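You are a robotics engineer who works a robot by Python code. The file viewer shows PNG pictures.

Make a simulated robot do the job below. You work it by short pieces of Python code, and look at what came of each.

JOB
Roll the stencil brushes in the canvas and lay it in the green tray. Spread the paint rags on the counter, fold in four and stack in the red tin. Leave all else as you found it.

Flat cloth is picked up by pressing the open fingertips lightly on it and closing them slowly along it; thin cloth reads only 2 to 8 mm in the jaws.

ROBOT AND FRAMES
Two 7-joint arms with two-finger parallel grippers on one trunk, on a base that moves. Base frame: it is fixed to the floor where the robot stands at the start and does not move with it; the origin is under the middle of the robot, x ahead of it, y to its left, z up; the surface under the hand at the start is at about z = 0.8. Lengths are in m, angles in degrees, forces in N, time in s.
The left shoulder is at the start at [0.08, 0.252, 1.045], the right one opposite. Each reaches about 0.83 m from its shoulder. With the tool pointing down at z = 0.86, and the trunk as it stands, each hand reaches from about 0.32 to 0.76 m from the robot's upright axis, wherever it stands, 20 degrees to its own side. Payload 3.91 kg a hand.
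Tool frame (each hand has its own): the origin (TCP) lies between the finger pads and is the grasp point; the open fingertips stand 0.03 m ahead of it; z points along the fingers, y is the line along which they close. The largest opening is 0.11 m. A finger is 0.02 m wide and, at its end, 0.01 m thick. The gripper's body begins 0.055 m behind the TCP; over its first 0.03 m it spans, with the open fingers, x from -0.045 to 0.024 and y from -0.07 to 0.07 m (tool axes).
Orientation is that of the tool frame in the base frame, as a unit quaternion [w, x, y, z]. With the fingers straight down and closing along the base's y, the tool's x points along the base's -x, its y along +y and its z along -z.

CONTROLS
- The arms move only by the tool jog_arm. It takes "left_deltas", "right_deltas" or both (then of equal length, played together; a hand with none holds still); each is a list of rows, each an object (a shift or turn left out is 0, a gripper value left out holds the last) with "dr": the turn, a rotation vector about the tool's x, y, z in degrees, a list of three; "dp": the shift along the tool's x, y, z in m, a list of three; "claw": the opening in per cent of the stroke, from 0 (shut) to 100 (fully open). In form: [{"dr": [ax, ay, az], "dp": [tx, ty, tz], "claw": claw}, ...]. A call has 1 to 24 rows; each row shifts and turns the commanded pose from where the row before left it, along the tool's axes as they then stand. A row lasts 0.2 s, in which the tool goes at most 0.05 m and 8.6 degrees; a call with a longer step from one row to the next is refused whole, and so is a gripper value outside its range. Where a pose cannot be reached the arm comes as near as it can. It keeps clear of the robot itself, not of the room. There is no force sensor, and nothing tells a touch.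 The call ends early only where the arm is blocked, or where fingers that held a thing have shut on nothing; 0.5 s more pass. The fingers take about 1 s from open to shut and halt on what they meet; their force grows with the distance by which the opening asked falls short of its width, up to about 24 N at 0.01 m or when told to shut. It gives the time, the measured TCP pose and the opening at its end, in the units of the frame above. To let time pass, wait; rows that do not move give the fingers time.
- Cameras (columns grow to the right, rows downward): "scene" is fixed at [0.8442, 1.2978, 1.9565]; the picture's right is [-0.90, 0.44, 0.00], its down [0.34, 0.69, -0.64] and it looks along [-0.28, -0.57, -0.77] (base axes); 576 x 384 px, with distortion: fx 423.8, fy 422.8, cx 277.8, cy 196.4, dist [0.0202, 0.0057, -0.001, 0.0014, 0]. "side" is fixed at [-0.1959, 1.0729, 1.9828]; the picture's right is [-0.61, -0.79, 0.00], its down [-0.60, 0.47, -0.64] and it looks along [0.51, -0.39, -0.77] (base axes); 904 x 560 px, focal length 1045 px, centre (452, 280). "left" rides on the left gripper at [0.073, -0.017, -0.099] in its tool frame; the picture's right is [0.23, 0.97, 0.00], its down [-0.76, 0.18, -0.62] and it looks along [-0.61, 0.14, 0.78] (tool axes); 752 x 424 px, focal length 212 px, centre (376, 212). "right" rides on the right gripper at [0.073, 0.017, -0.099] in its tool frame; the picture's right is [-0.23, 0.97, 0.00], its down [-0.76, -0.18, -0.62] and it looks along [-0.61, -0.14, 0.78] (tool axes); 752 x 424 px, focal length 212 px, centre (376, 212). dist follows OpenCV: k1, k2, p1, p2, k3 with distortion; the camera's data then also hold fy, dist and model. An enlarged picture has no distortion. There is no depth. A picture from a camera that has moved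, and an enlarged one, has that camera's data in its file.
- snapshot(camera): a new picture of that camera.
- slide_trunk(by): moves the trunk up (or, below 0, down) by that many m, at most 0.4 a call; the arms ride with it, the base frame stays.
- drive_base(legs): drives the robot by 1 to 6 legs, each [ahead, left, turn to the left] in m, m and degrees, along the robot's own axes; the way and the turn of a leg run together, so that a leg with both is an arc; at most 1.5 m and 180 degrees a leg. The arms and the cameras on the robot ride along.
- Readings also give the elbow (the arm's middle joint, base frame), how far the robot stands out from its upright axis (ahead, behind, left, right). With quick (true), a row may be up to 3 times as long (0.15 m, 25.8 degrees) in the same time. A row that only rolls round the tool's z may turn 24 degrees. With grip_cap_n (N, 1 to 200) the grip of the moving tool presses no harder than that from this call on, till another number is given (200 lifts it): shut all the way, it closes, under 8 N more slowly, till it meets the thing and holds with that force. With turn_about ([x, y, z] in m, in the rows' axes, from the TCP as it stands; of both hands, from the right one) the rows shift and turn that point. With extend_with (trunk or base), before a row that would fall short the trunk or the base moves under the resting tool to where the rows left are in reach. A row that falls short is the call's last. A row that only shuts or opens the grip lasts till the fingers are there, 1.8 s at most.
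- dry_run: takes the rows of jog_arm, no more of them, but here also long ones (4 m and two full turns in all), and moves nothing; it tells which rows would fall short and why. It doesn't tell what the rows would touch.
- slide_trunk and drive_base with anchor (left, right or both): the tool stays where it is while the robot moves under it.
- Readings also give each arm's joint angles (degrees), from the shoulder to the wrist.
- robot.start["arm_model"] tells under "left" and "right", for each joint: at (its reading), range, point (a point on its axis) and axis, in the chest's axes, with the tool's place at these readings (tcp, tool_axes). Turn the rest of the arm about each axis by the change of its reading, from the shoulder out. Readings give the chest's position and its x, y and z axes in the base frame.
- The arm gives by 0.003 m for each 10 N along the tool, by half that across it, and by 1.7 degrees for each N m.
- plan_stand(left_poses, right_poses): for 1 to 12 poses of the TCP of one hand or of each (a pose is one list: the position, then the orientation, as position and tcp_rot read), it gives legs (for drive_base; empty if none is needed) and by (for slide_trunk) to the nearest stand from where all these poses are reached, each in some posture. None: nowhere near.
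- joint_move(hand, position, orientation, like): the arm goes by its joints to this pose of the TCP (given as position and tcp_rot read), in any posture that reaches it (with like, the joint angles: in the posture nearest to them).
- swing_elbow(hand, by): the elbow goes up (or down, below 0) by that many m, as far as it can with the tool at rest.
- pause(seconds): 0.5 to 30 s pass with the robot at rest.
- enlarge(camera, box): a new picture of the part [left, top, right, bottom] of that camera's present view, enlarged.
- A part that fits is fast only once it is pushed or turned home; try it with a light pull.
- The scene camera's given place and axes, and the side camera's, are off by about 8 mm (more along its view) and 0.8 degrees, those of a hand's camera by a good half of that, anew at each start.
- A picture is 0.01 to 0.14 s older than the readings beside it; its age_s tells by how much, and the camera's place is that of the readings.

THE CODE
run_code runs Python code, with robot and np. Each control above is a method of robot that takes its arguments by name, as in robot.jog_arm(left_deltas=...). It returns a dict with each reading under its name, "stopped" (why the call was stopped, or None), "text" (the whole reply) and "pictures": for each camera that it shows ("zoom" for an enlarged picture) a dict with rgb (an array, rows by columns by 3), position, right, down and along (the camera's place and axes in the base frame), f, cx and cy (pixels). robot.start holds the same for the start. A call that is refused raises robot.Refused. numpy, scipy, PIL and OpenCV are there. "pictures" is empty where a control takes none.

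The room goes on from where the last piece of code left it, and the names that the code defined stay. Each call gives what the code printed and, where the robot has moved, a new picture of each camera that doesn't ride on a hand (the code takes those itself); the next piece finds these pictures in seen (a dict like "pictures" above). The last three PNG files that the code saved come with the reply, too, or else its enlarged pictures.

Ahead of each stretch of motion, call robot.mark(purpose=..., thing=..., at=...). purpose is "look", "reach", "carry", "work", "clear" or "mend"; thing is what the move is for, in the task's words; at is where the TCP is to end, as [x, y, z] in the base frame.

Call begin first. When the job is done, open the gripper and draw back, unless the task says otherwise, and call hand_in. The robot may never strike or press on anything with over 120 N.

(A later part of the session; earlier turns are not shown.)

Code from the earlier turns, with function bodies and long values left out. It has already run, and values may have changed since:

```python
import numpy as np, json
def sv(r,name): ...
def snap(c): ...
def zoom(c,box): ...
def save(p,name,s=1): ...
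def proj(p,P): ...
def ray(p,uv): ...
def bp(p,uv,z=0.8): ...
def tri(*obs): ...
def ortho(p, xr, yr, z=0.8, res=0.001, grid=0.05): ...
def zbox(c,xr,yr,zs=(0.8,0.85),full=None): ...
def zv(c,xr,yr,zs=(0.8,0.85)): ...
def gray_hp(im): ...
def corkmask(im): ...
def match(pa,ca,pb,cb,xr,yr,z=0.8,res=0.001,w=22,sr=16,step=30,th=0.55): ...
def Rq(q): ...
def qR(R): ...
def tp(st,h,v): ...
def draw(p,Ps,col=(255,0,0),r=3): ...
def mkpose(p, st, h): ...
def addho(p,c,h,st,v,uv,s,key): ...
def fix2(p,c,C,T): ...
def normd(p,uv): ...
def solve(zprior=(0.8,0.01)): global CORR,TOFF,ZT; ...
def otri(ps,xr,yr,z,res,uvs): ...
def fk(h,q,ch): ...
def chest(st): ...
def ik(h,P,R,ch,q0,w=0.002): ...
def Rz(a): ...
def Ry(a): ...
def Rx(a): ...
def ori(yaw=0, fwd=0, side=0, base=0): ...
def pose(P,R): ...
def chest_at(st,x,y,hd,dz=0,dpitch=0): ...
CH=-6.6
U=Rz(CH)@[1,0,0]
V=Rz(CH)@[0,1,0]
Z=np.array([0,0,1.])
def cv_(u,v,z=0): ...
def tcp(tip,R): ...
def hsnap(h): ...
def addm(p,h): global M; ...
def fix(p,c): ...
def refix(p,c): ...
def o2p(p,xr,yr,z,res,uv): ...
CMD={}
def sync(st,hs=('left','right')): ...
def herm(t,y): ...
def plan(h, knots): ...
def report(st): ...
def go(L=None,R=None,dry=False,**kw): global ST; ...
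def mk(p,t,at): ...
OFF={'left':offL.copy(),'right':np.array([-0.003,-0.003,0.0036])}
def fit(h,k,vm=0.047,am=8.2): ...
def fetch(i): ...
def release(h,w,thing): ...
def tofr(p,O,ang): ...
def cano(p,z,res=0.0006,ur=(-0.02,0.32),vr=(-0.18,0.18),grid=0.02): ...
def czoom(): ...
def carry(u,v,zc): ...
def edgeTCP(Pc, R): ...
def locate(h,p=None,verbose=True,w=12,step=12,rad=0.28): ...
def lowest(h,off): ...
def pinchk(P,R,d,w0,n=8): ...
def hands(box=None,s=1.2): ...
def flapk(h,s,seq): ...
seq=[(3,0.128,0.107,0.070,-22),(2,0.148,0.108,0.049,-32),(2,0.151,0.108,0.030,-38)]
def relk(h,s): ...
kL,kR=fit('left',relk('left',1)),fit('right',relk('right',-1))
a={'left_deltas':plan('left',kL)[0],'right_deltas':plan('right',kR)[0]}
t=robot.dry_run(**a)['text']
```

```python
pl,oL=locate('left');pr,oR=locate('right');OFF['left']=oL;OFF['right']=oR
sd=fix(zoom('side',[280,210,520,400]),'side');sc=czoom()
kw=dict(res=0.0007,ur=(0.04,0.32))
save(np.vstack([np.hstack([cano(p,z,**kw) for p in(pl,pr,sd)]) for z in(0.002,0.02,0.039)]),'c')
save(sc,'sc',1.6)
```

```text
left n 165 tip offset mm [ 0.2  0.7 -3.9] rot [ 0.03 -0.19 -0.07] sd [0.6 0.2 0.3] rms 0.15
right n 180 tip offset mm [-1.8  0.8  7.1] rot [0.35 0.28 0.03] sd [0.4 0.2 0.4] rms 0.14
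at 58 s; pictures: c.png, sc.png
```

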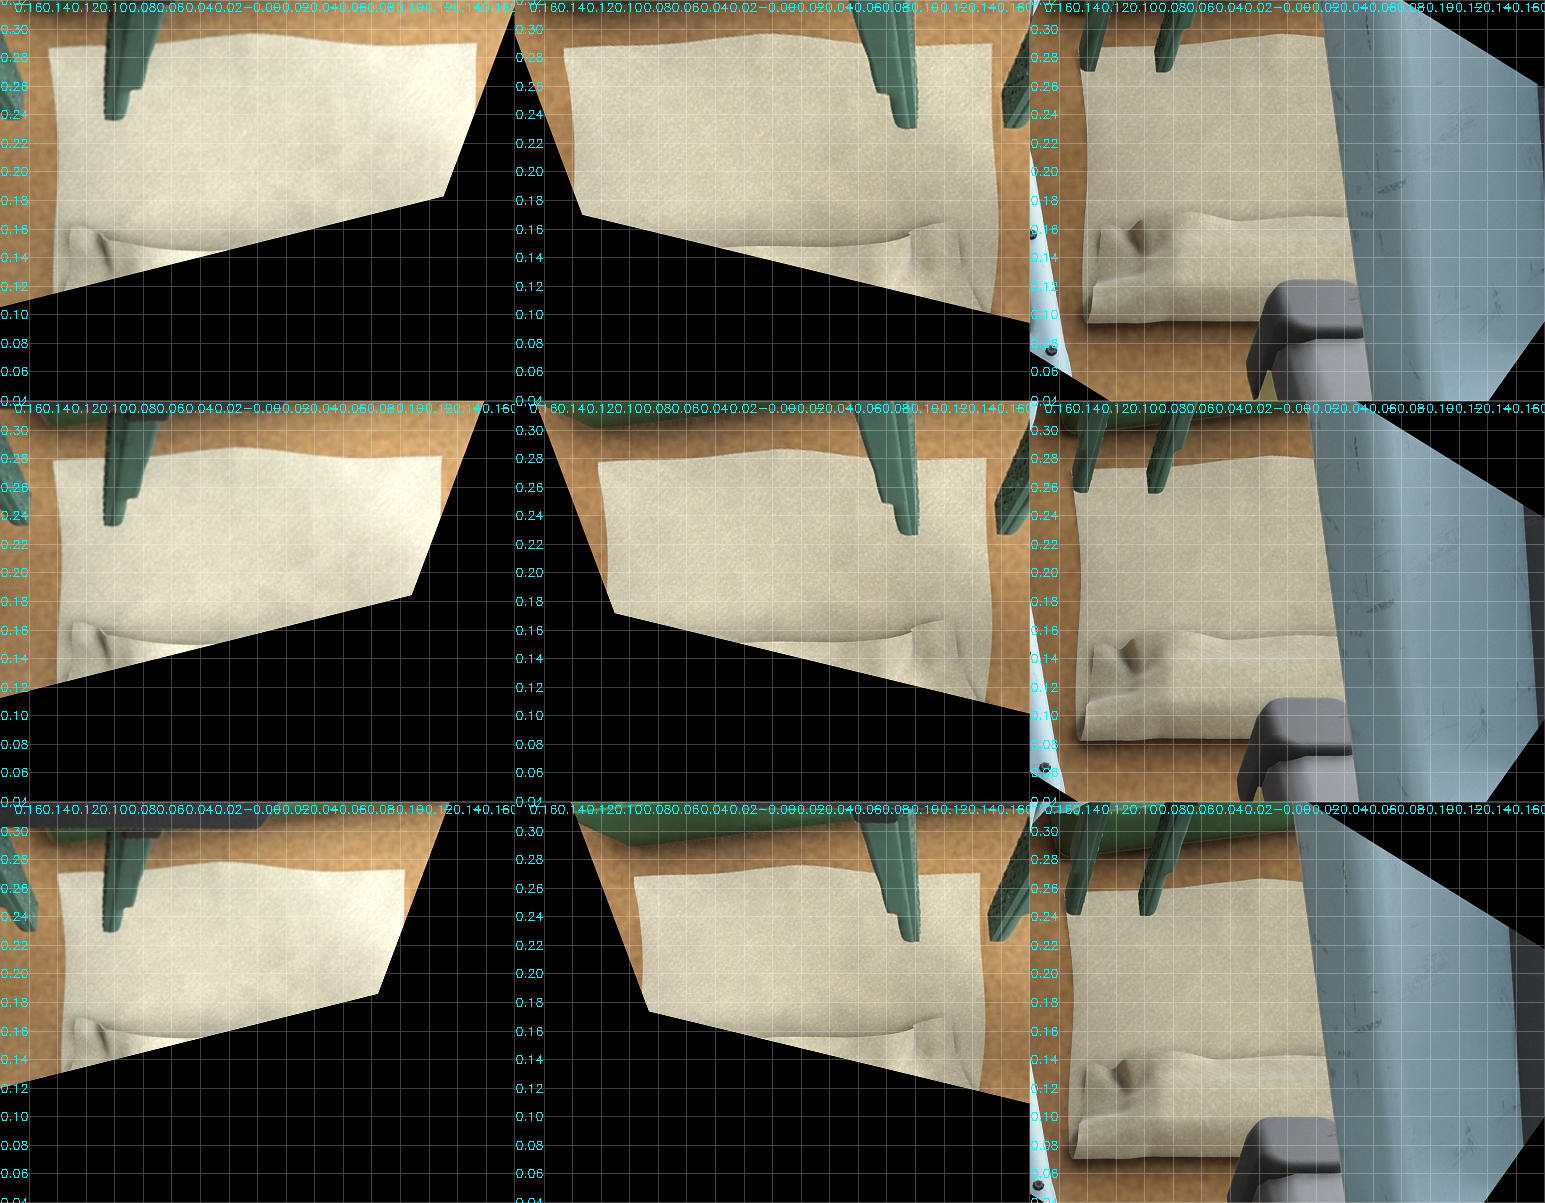

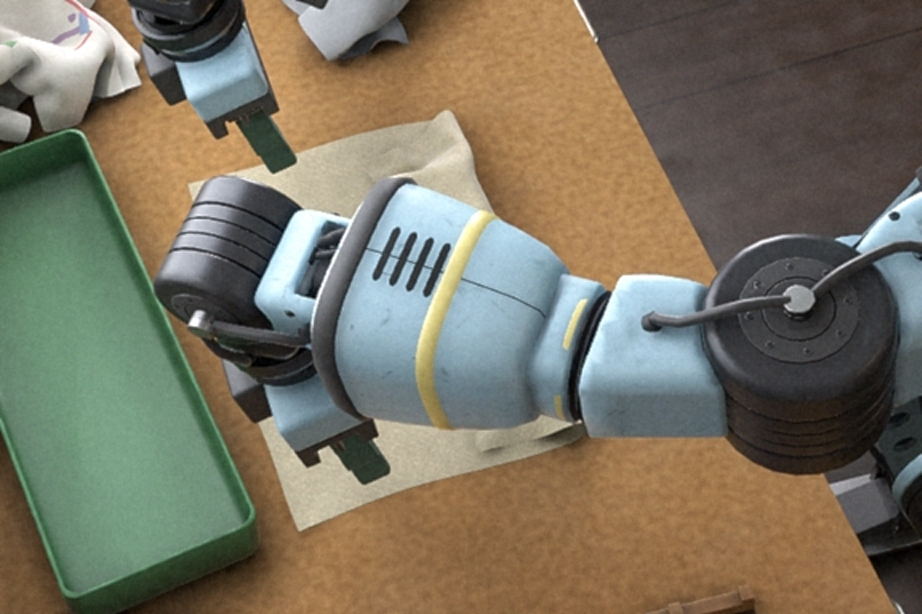

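```python
Rf=ori(0,-14,0,CH)
HL=edgeTCP(cv_(0.280,0.116,0.010),Rf)-OFF['left'];HR=edgeTCP(cv_(0.282,-0.122,0.010),Rf)-OFF['right']
def ok(L=None,R=None):
    a={}
    if L: a['left_deltas']=plan('left',L)[0]
    if R: a['right_deltas']=plan('right',R)[0]
    n=max(len(v) for v in a.values())
    for k in a: a[k]+=[{'dp':[0,0,0]}]*(n-len(a[k]))
    t=robot.dry_run(**a)['text']
    if not t.startswith('every'): print(t)
    return t.startswith('every')
kL=[(3,HL+0.018*Z-0.008*U,Rf,None),(2,HL,Rf,None)];kR=[(3,HR+0.018*Z-0.008*U,Rf,None),(2,HR,Rf,None)]
if ok(kL,kR):
    mk('reach','canvas',HL);go(L=kL,R=kR)
    for h in('left','right'):
        p,o=locate(h);OFF[h]=o;print(lowest(h,o))
    hands([226,70,526,240])
```

```text
left [0.6935 0.6291 0.8457] off mm [-0.3 -0.5 -0.9] deg [0.  0.1 0.1] w 0.0396 [105.0, 1.0, -87.8, 27.8, 89.5, -93.8, 27.0]
right [0.6704 0.3915 0.8354] off mm [-0.  -1.4 -0.2] deg [-0.2  0.4  0.2] w 0.0403 [104.8, -4.0, -90.1, 16.1, 90.9, -92.9, 19.8]
left n 216 tip offset mm [ 0.6  2.5 -2.3] rot [ 0.18 -0.44 -0.22] sd [0.4 0.2 0.4] rms 0.16
[10.7, 10.7]
right n 171 tip offset mm [-1.9  1.8  6.7] rot [ 0.58  0.41 -0.06] sd [0.4 0.1 0.4] rms 0.12
[9.4, 9.2]
at 60 s; pictures: scene, side, hands.png
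```

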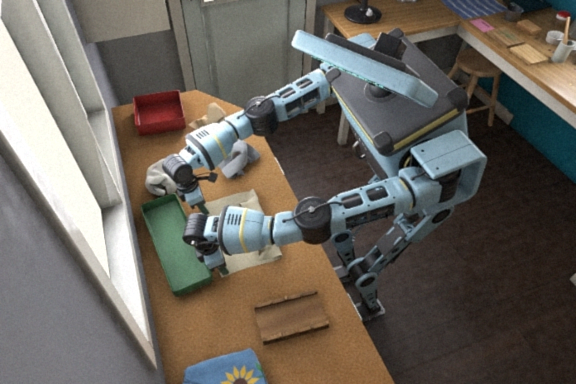

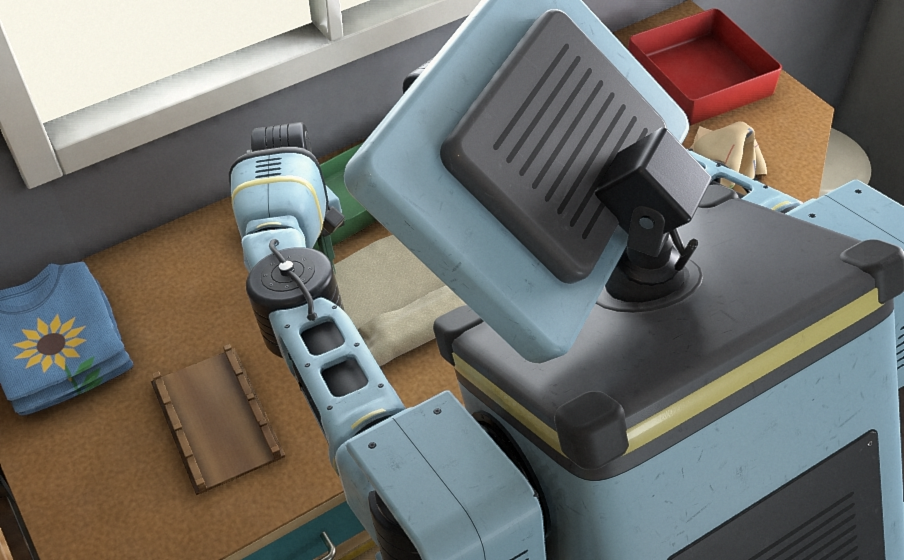

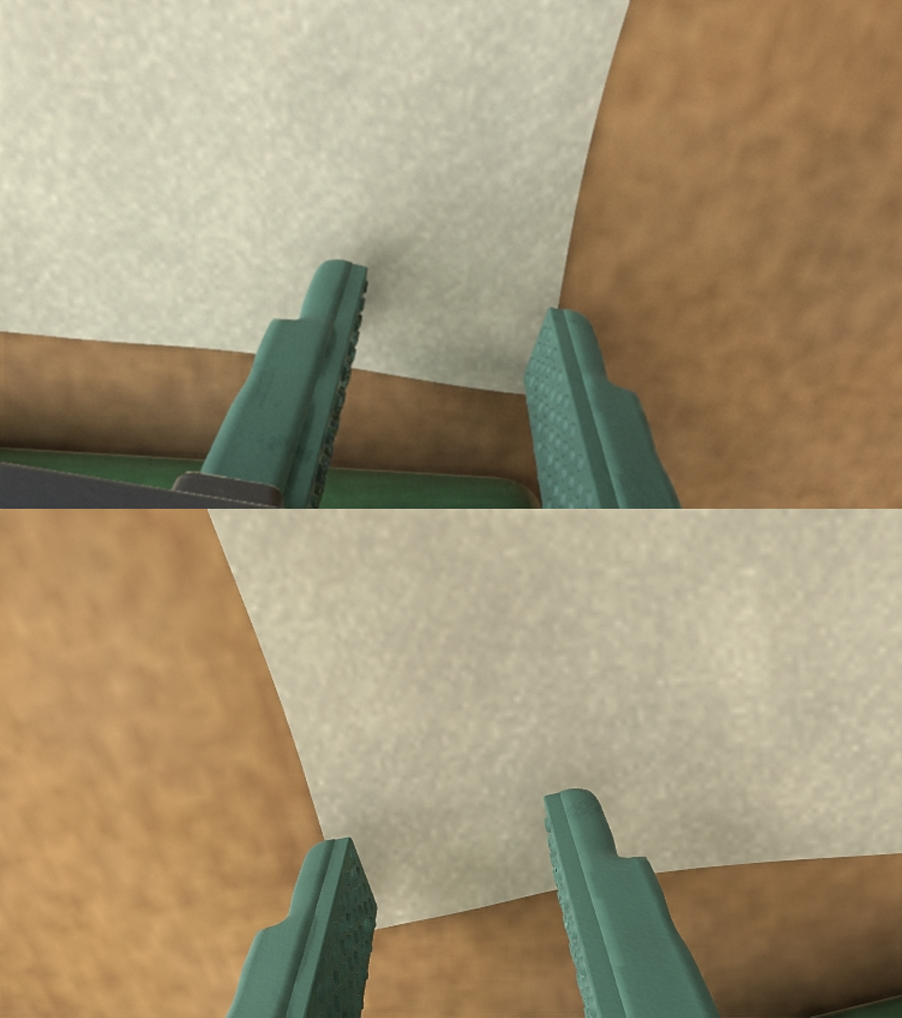

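```python
Rf=ori(0,-12,0,CH)
PL=edgeTCP(cv_(0.280,0.116,0.0010),Rf)-OFF['left'];PR=edgeTCP(cv_(0.282,-0.121,0.0006),Rf)-OFF['right']+[0,0.0014,0]
def pinchk(P,R,d,w0,n=7,n0=2):
    return [(n0,P,R,None),(1,None,None,None)]+[(1,P+d*(i+1)/n,R,w0*(1-(i+1)/n)) for i in range(n)]+[(2,None,None,None)]
kL,kR=pinchk(PL,Rf,-0.015*V,0.04),pinchk(PR,Rf,0.015*V,0.04)
if ok(kL,kR):
    mk('work','canvas',kL[-2][1]);go(L=kL,R=kR)
    hands([226,70,526,240])
```

```text
left [0.6908 0.6143 0.8379] off mm [0.1 1.2 2. ] deg [ 0.  -0.2  0.1] w 0.0086 [104.2, 1.0, -87.6, 30.8, 87.9, -91.2, 30.1]
right [0.6707 0.4072 0.8277] off mm [-0.6 -2.1  1.1] deg [ 0.1 -0.   0. ] w 0.002 [103.9, -1.4, -89.7, 24.4, 89.6, -89.9, 25.6]
at 62 s; pictures: scene, side, hands.png
```

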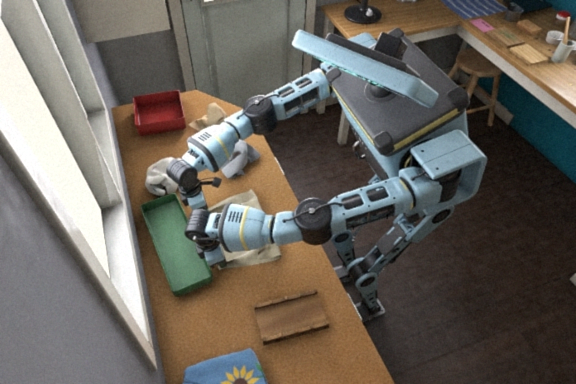

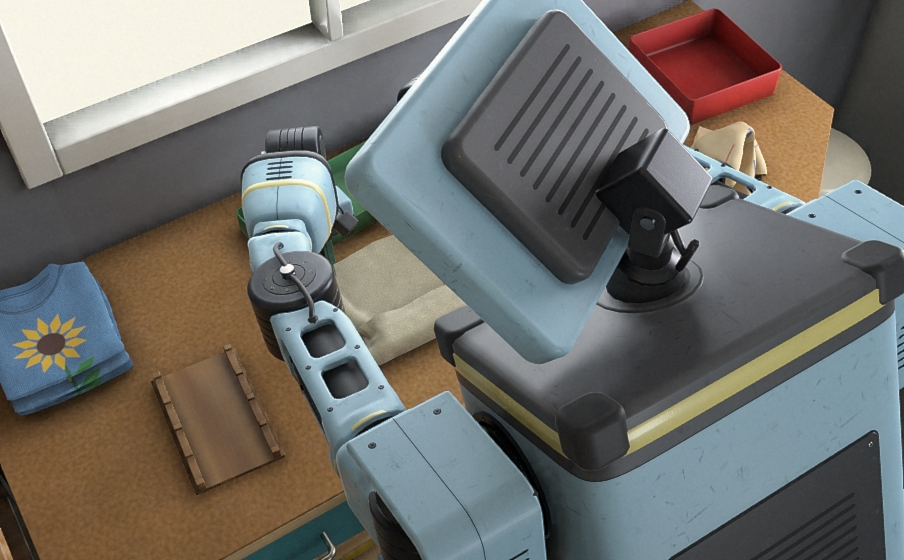

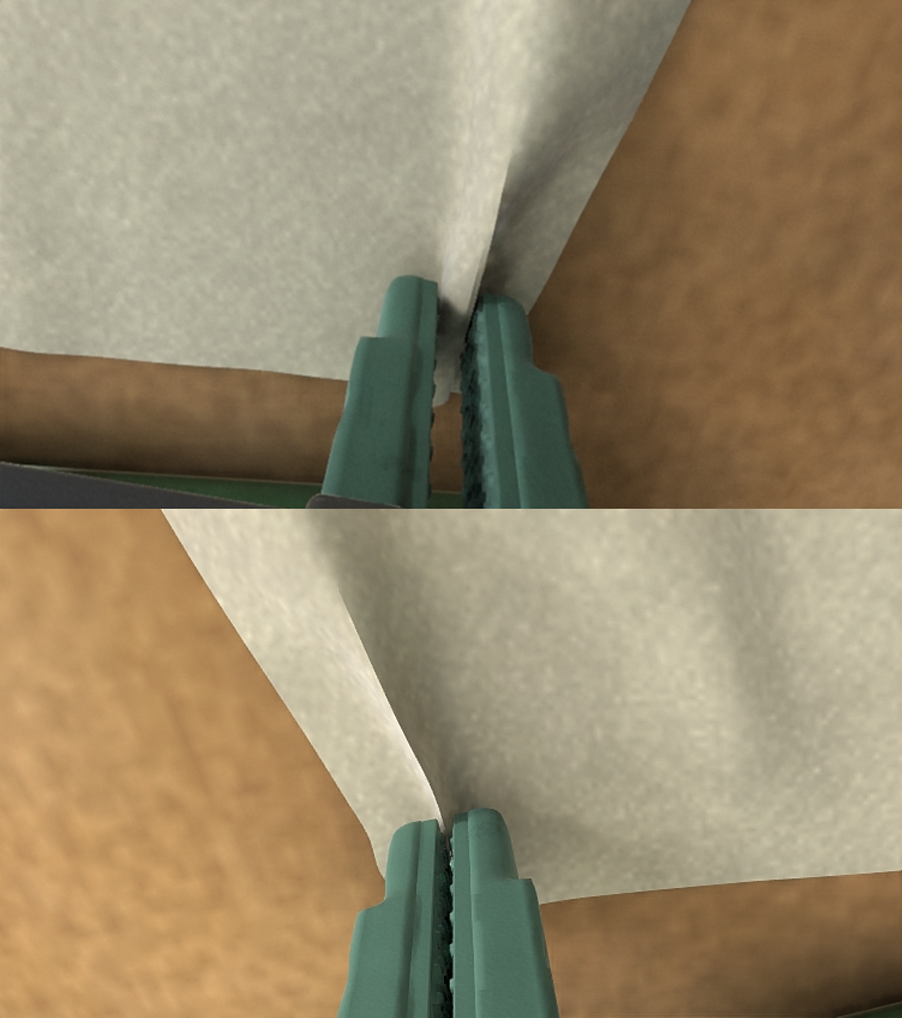

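```python
def flapk(h,s,seq,v0=0.0):
    o=OFF[h];k=[]
    for n,u,v,z,fw in seq:
        R=ori(0,fw,0,CH);k.append((n,tcp(cv_(u,v0+s*v,z),R)-o,R,None))
    return k
seq=[(3,0.260,0.104,0.045,-6),(3,0.210,0.106,0.104,8),(3,0.148,0.106,0.126,20)]
kL,kR=fit('left',flapk('left',1,seq,-0.002)),fit('right',flapk('right',-1,seq,-0.002))
if ok(kL,kR):
    mk('work','canvas',kL[-1][1]);go(L=kL,R=kR)
    hands();save(czoom(),'c',1.6)
    for h in('left','right'): p,o=locate(h);OFF[h]=o if o is not None else OFF[h]
```

```text
left [0.5527 0.6327 0.9571] off mm [-0.5  0.7 -0.6] deg [-0.2 -0.3  0.3] w 0.0086 [115.6, 32.5, -91.1, 116.7, 68.8, -87.0, 85.3]
right [0.5314 0.4197 0.9489] off mm [ 0.1 -2.4  0.2] deg [ 0.1  0.1 -0. ] w 0.002 [116.4, 33.7, -93.4, 116.1, 69.1, -84.5, 83.8]
left n 277 tip offset mm [-2.9 -1.9 -2.9] rot [-0.51  0.39 -0.7 ] sd [0.2 0.3 0.4] rms 0.18
right n 148 tip offset mm [-1.9 -1.   5.6] rot [ 0.02 -0.03 -0.16] sd [0.4 0.3 0.7] rms 0.14
at 65 s; pictures: scene, side, hands.png, c.png
```

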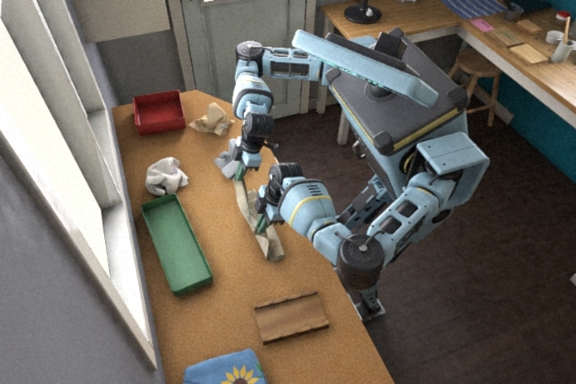

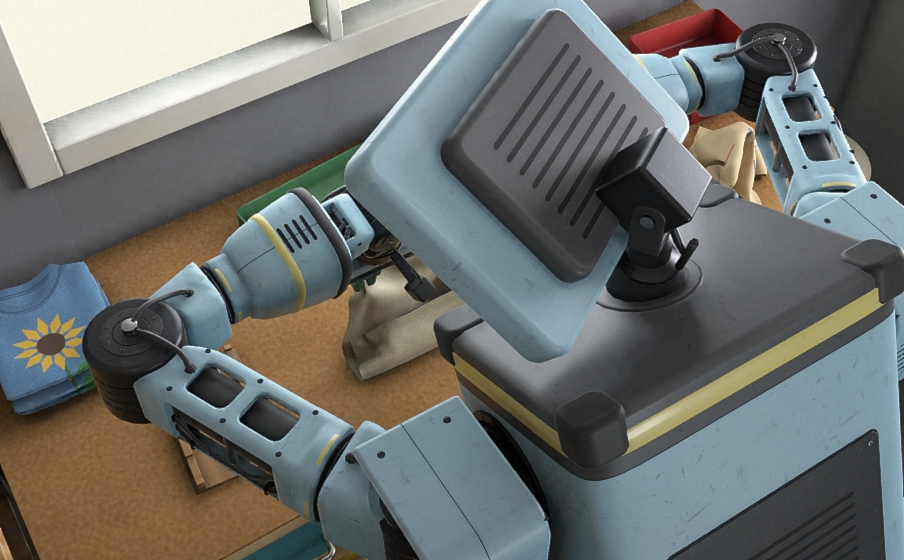

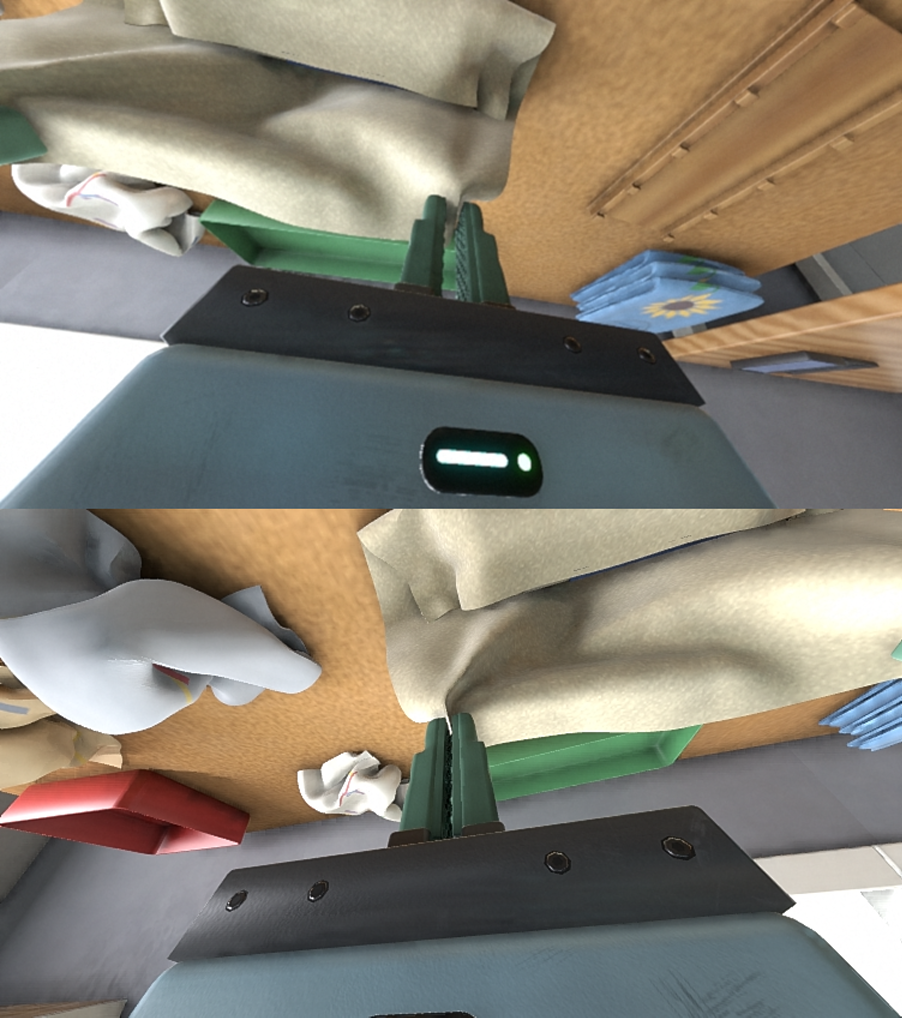

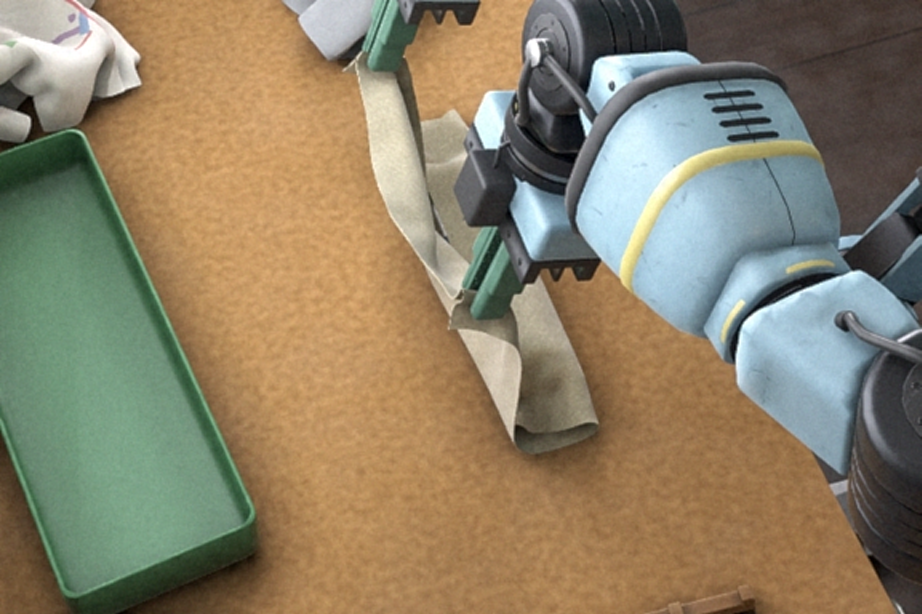

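```python
pl,_=locate('left',verbose=False);pr,_=locate('right',verbose=False)
sd=fix(zoom('side',[280,210,520,400]),'side');sc=czoom()
kw=dict(res=0.0007,ur=(0.04,0.2))
save(np.vstack([np.hstack([cano(p,z,**kw) for p in(pl,pr,sc)]) for z in(0.002,0.02,0.03,0.04)]),'c')
save(sd,'sd');save(np.vstack([zoom('left',[100,0,480,150])['rgb'],zoom('right',[290,0,700,150])['rgb']]),'hands',1.3)
```

```text
at 65 s; pictures: c.png, sd.png, hands.png
```

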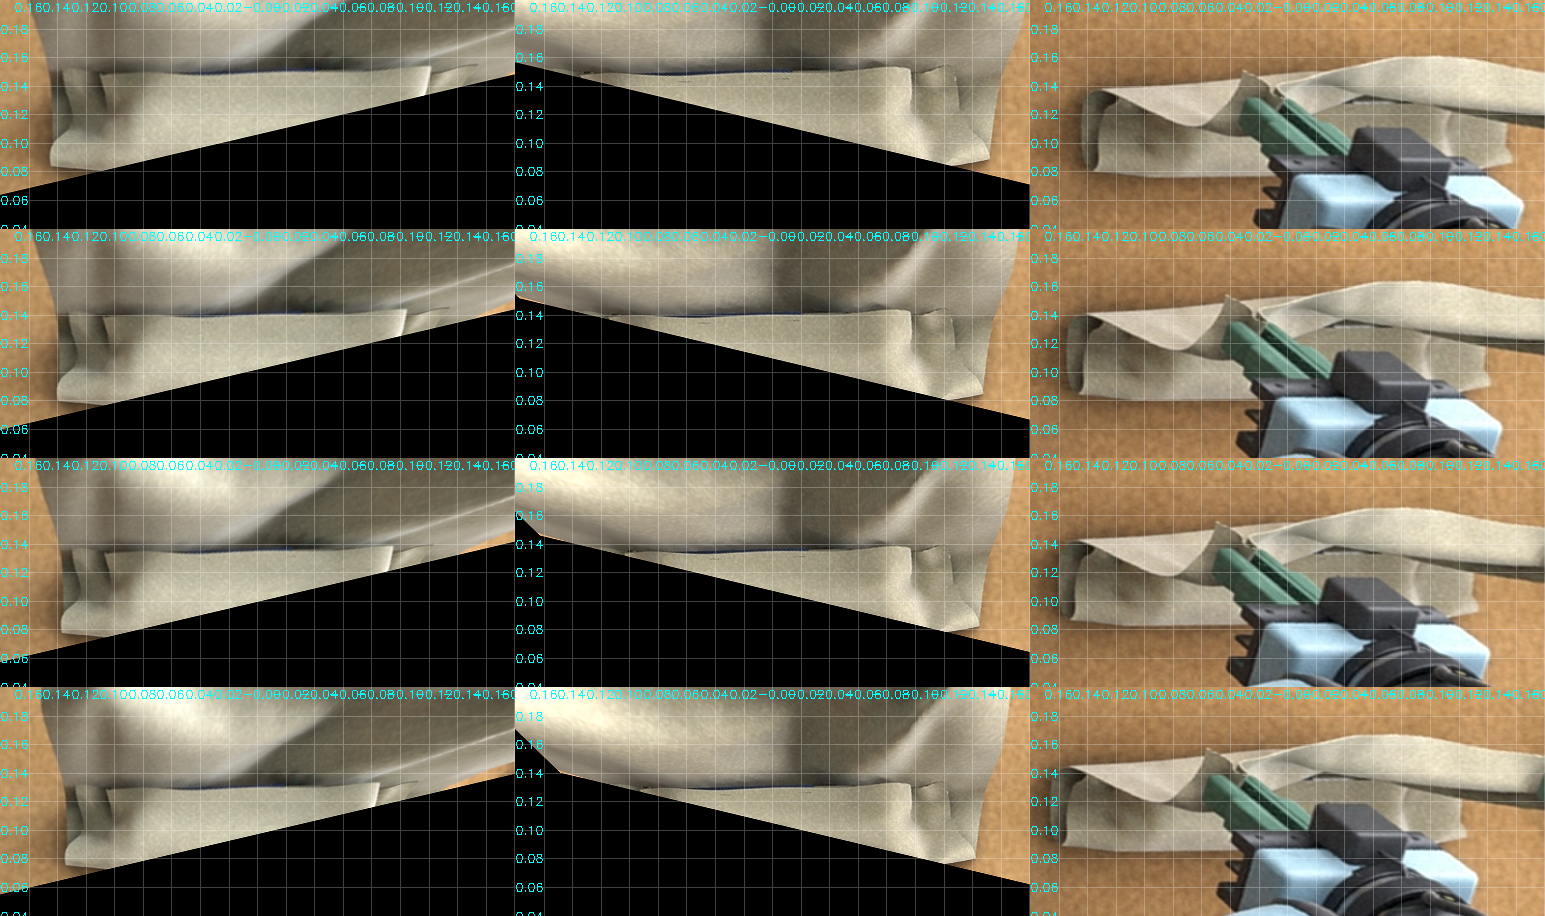

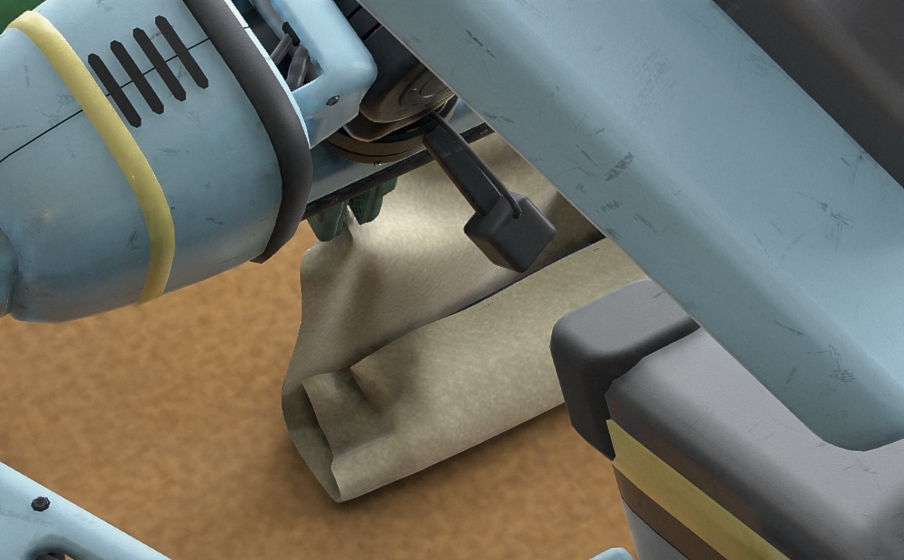

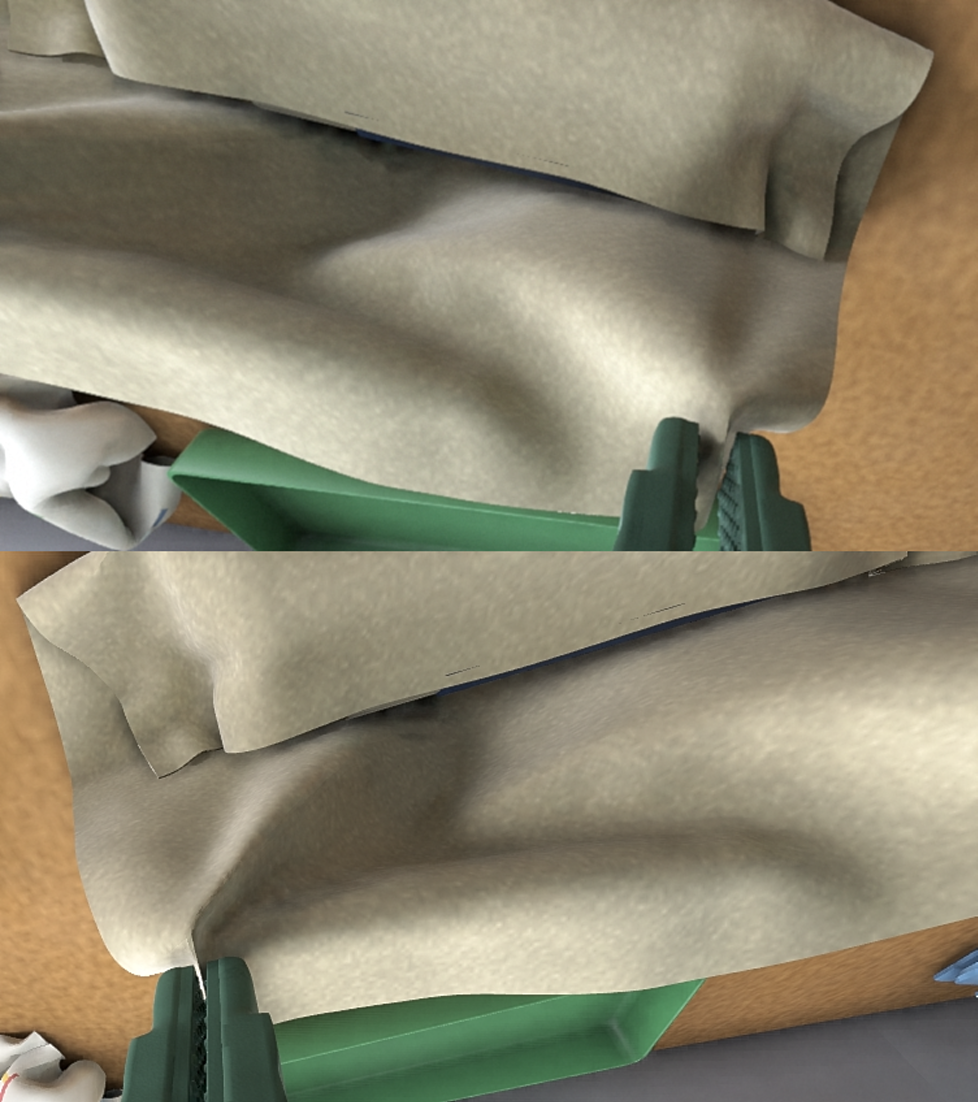

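```python
seq=[(3,0.095,0.107,0.113,27),(3,0.062,0.108,0.075,33),(2,0.056,0.108,0.042,39),(3,0.066,0.108,0.014,46)]
kL,kR=fit('left',flapk('left',1,seq,-0.002)),fit('right',flapk('right',-1,seq,-0.002))
if ok(kL,kR):
    mk('work','canvas',kL[-1][1]);go(L=kL,R=kR)
    hands();save(czoom(),'c',1.6)
```

```text
left [0.4637 0.649  0.8387] off mm [-0.5 -0.1 -0.2] deg [-0.1 -0.1  0.2] w 0.0086 [101.7, 29.0, -116.3, 135.6, 14.8, -97.4, 115.9]
right [0.438  0.4321 0.8309] off mm [-0.4 -1.5  0.4] deg [0.  0.2 0.4] w 0.002 [101.6, 29.1, -117.6, 134.9, 13.9, -96.0, 115.9]
at 67 s; pictures: scene, side, hands.png, c.png
```

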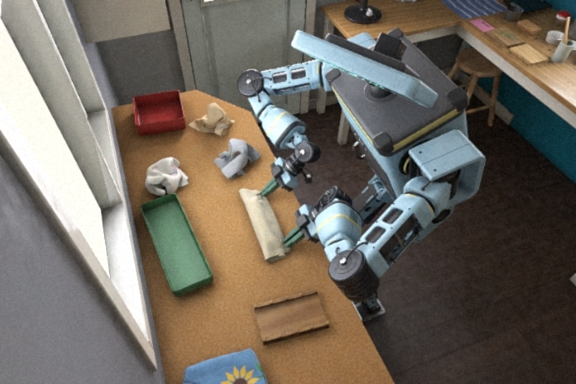

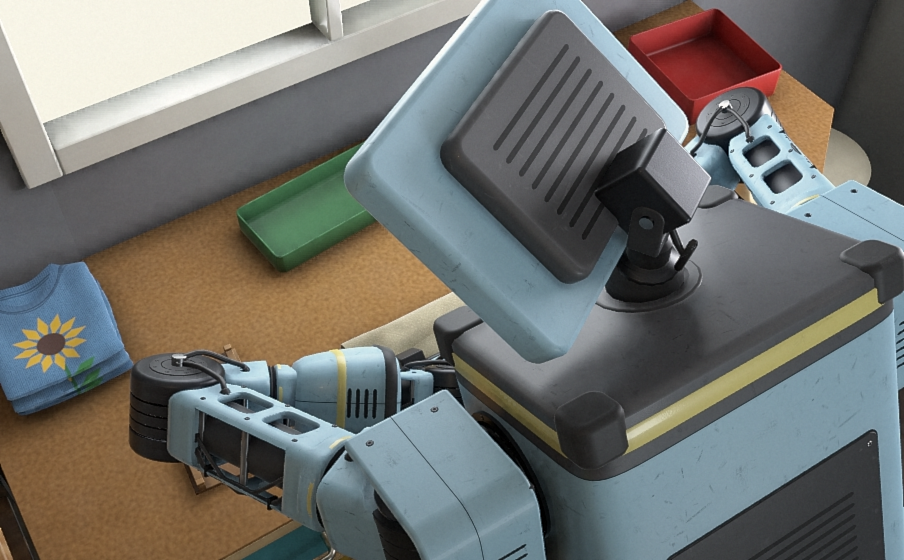

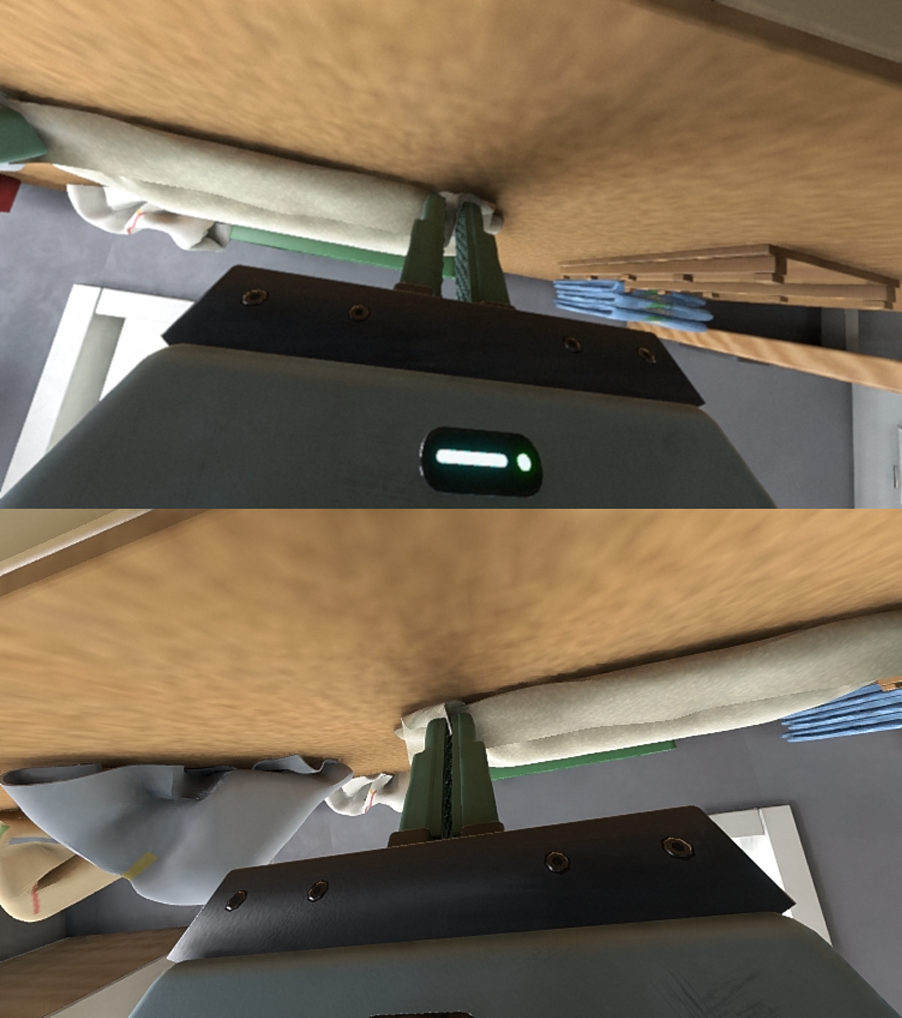

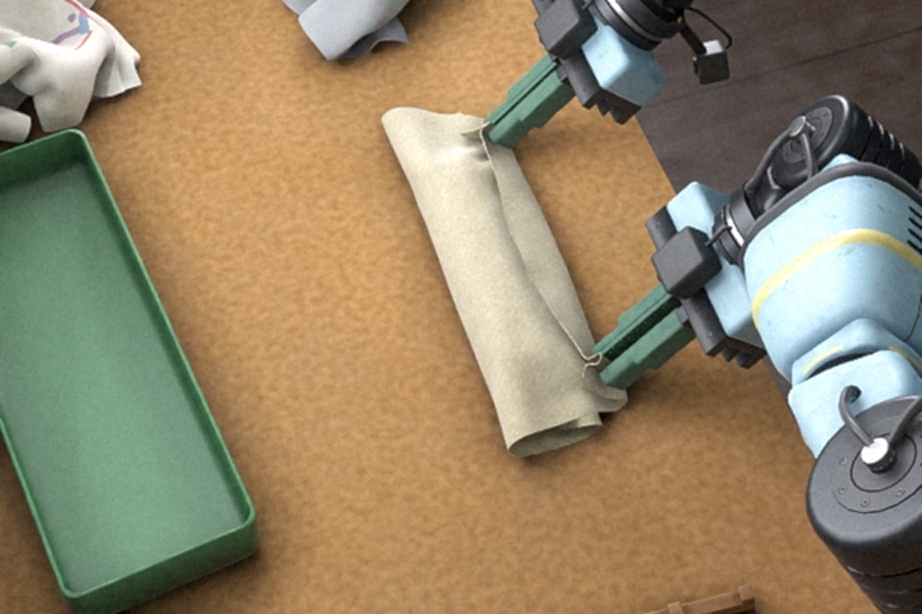

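```python
seq=[(4,0.043,0.111,0.016,42)]
kL,kR=fit('left',flapk('left',1,seq,-0.002)),fit('right',flapk('right',-1,seq,-0.002))
if ok(kL,kR):
    mk('work','canvas',kL[-1][1]);go(L=kL,R=kR)
    hands();save(czoom(),'c',1.6)
```

```text
left [0.4428 0.6535 0.8413] off mm [-0.4 -1.  -1.1] deg [ 0.1  0.1 -0.3] w 0.0086 [101.0, 29.7, -114.5, 138.8, 19.0, -98.8, 115.3]
right [0.4162 0.4317 0.8336] off mm [-0.5 -1.4 -0.3] deg [ 0.2 -0.   0.3] w 0.002 [101.7, 29.7, -116.9, 138.3, 17.7, -97.0, 116.5]
at 69 s; pictures: scene, side, hands.png, c.png
```

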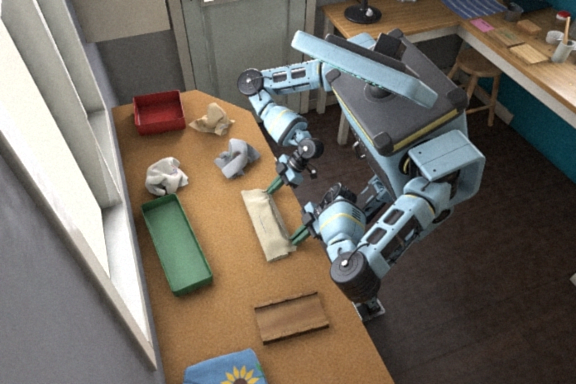

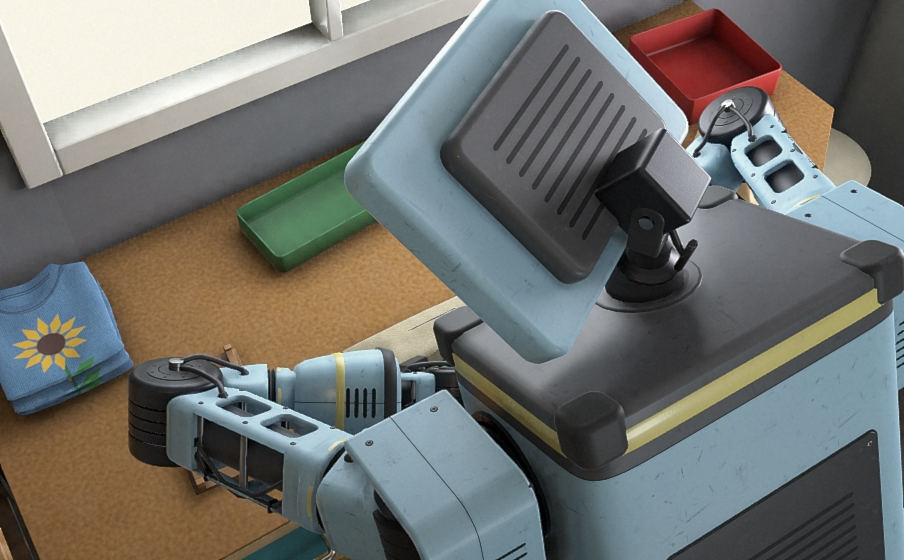

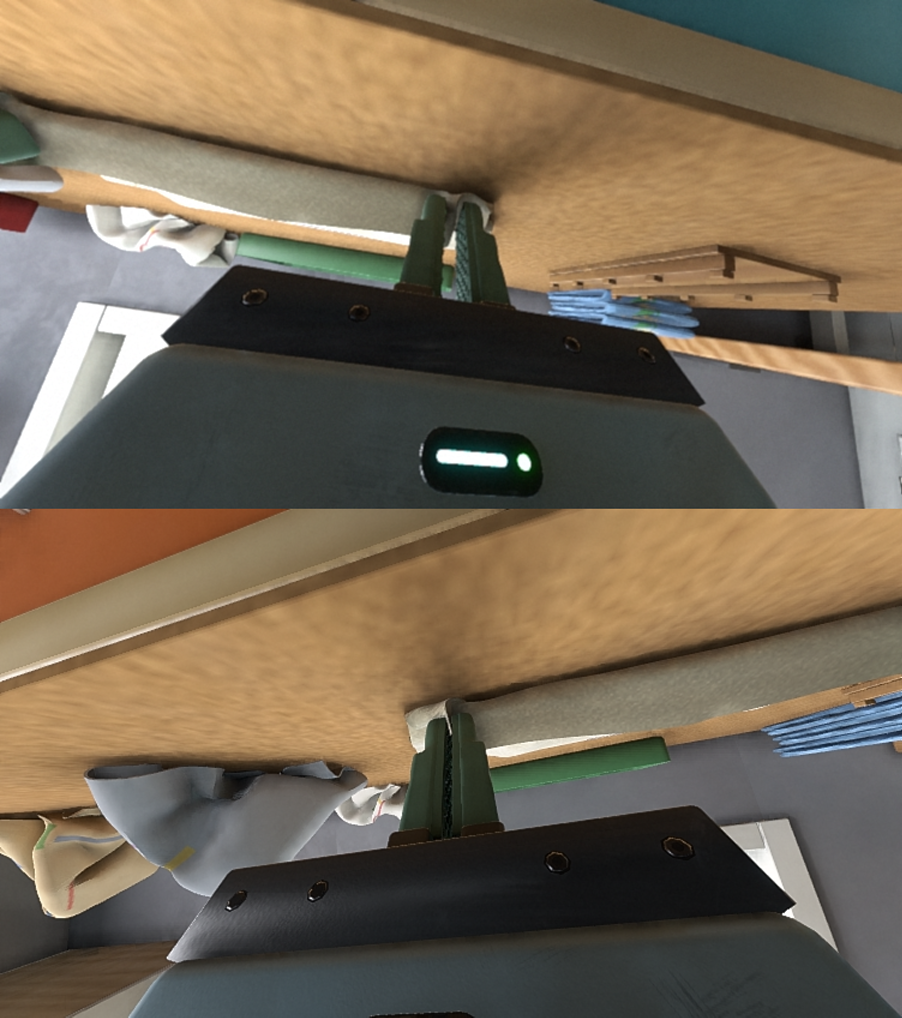

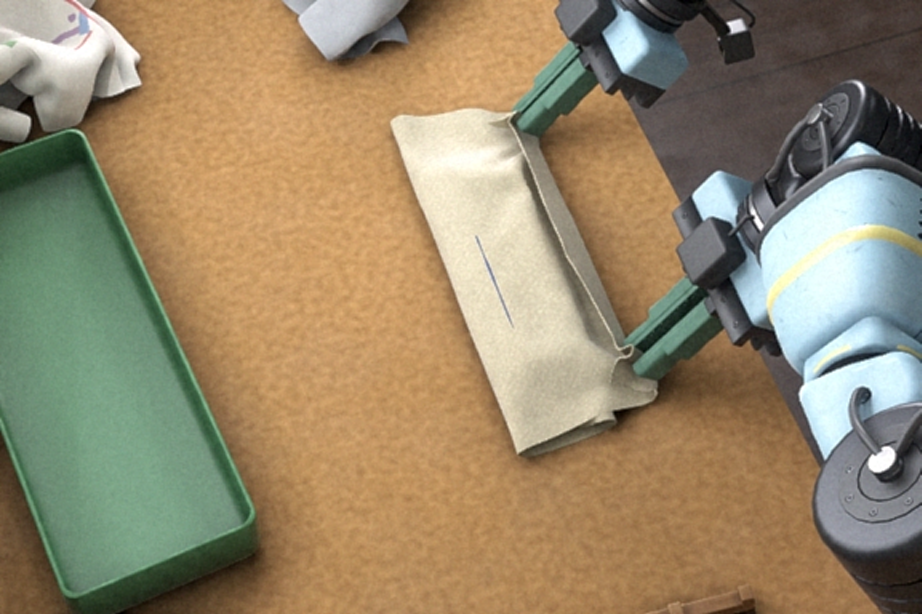

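```python
sc=czoom()
save(fix(zoom('scene',[250,235,310,275]),'scene'),'e',1.6)
save(np.vstack([cano(sc,z,0.0004,(0.0,0.2)) for z in(0.002,0.03)]),'c')
save(np.vstack([zoom('left',[0,60,440,260])['rgb'],zoom('right',[312,60,752,260])['rgb']]),'hands',1.3)
```

```text
at 69 s; pictures: e.png, c.png, hands.png
```

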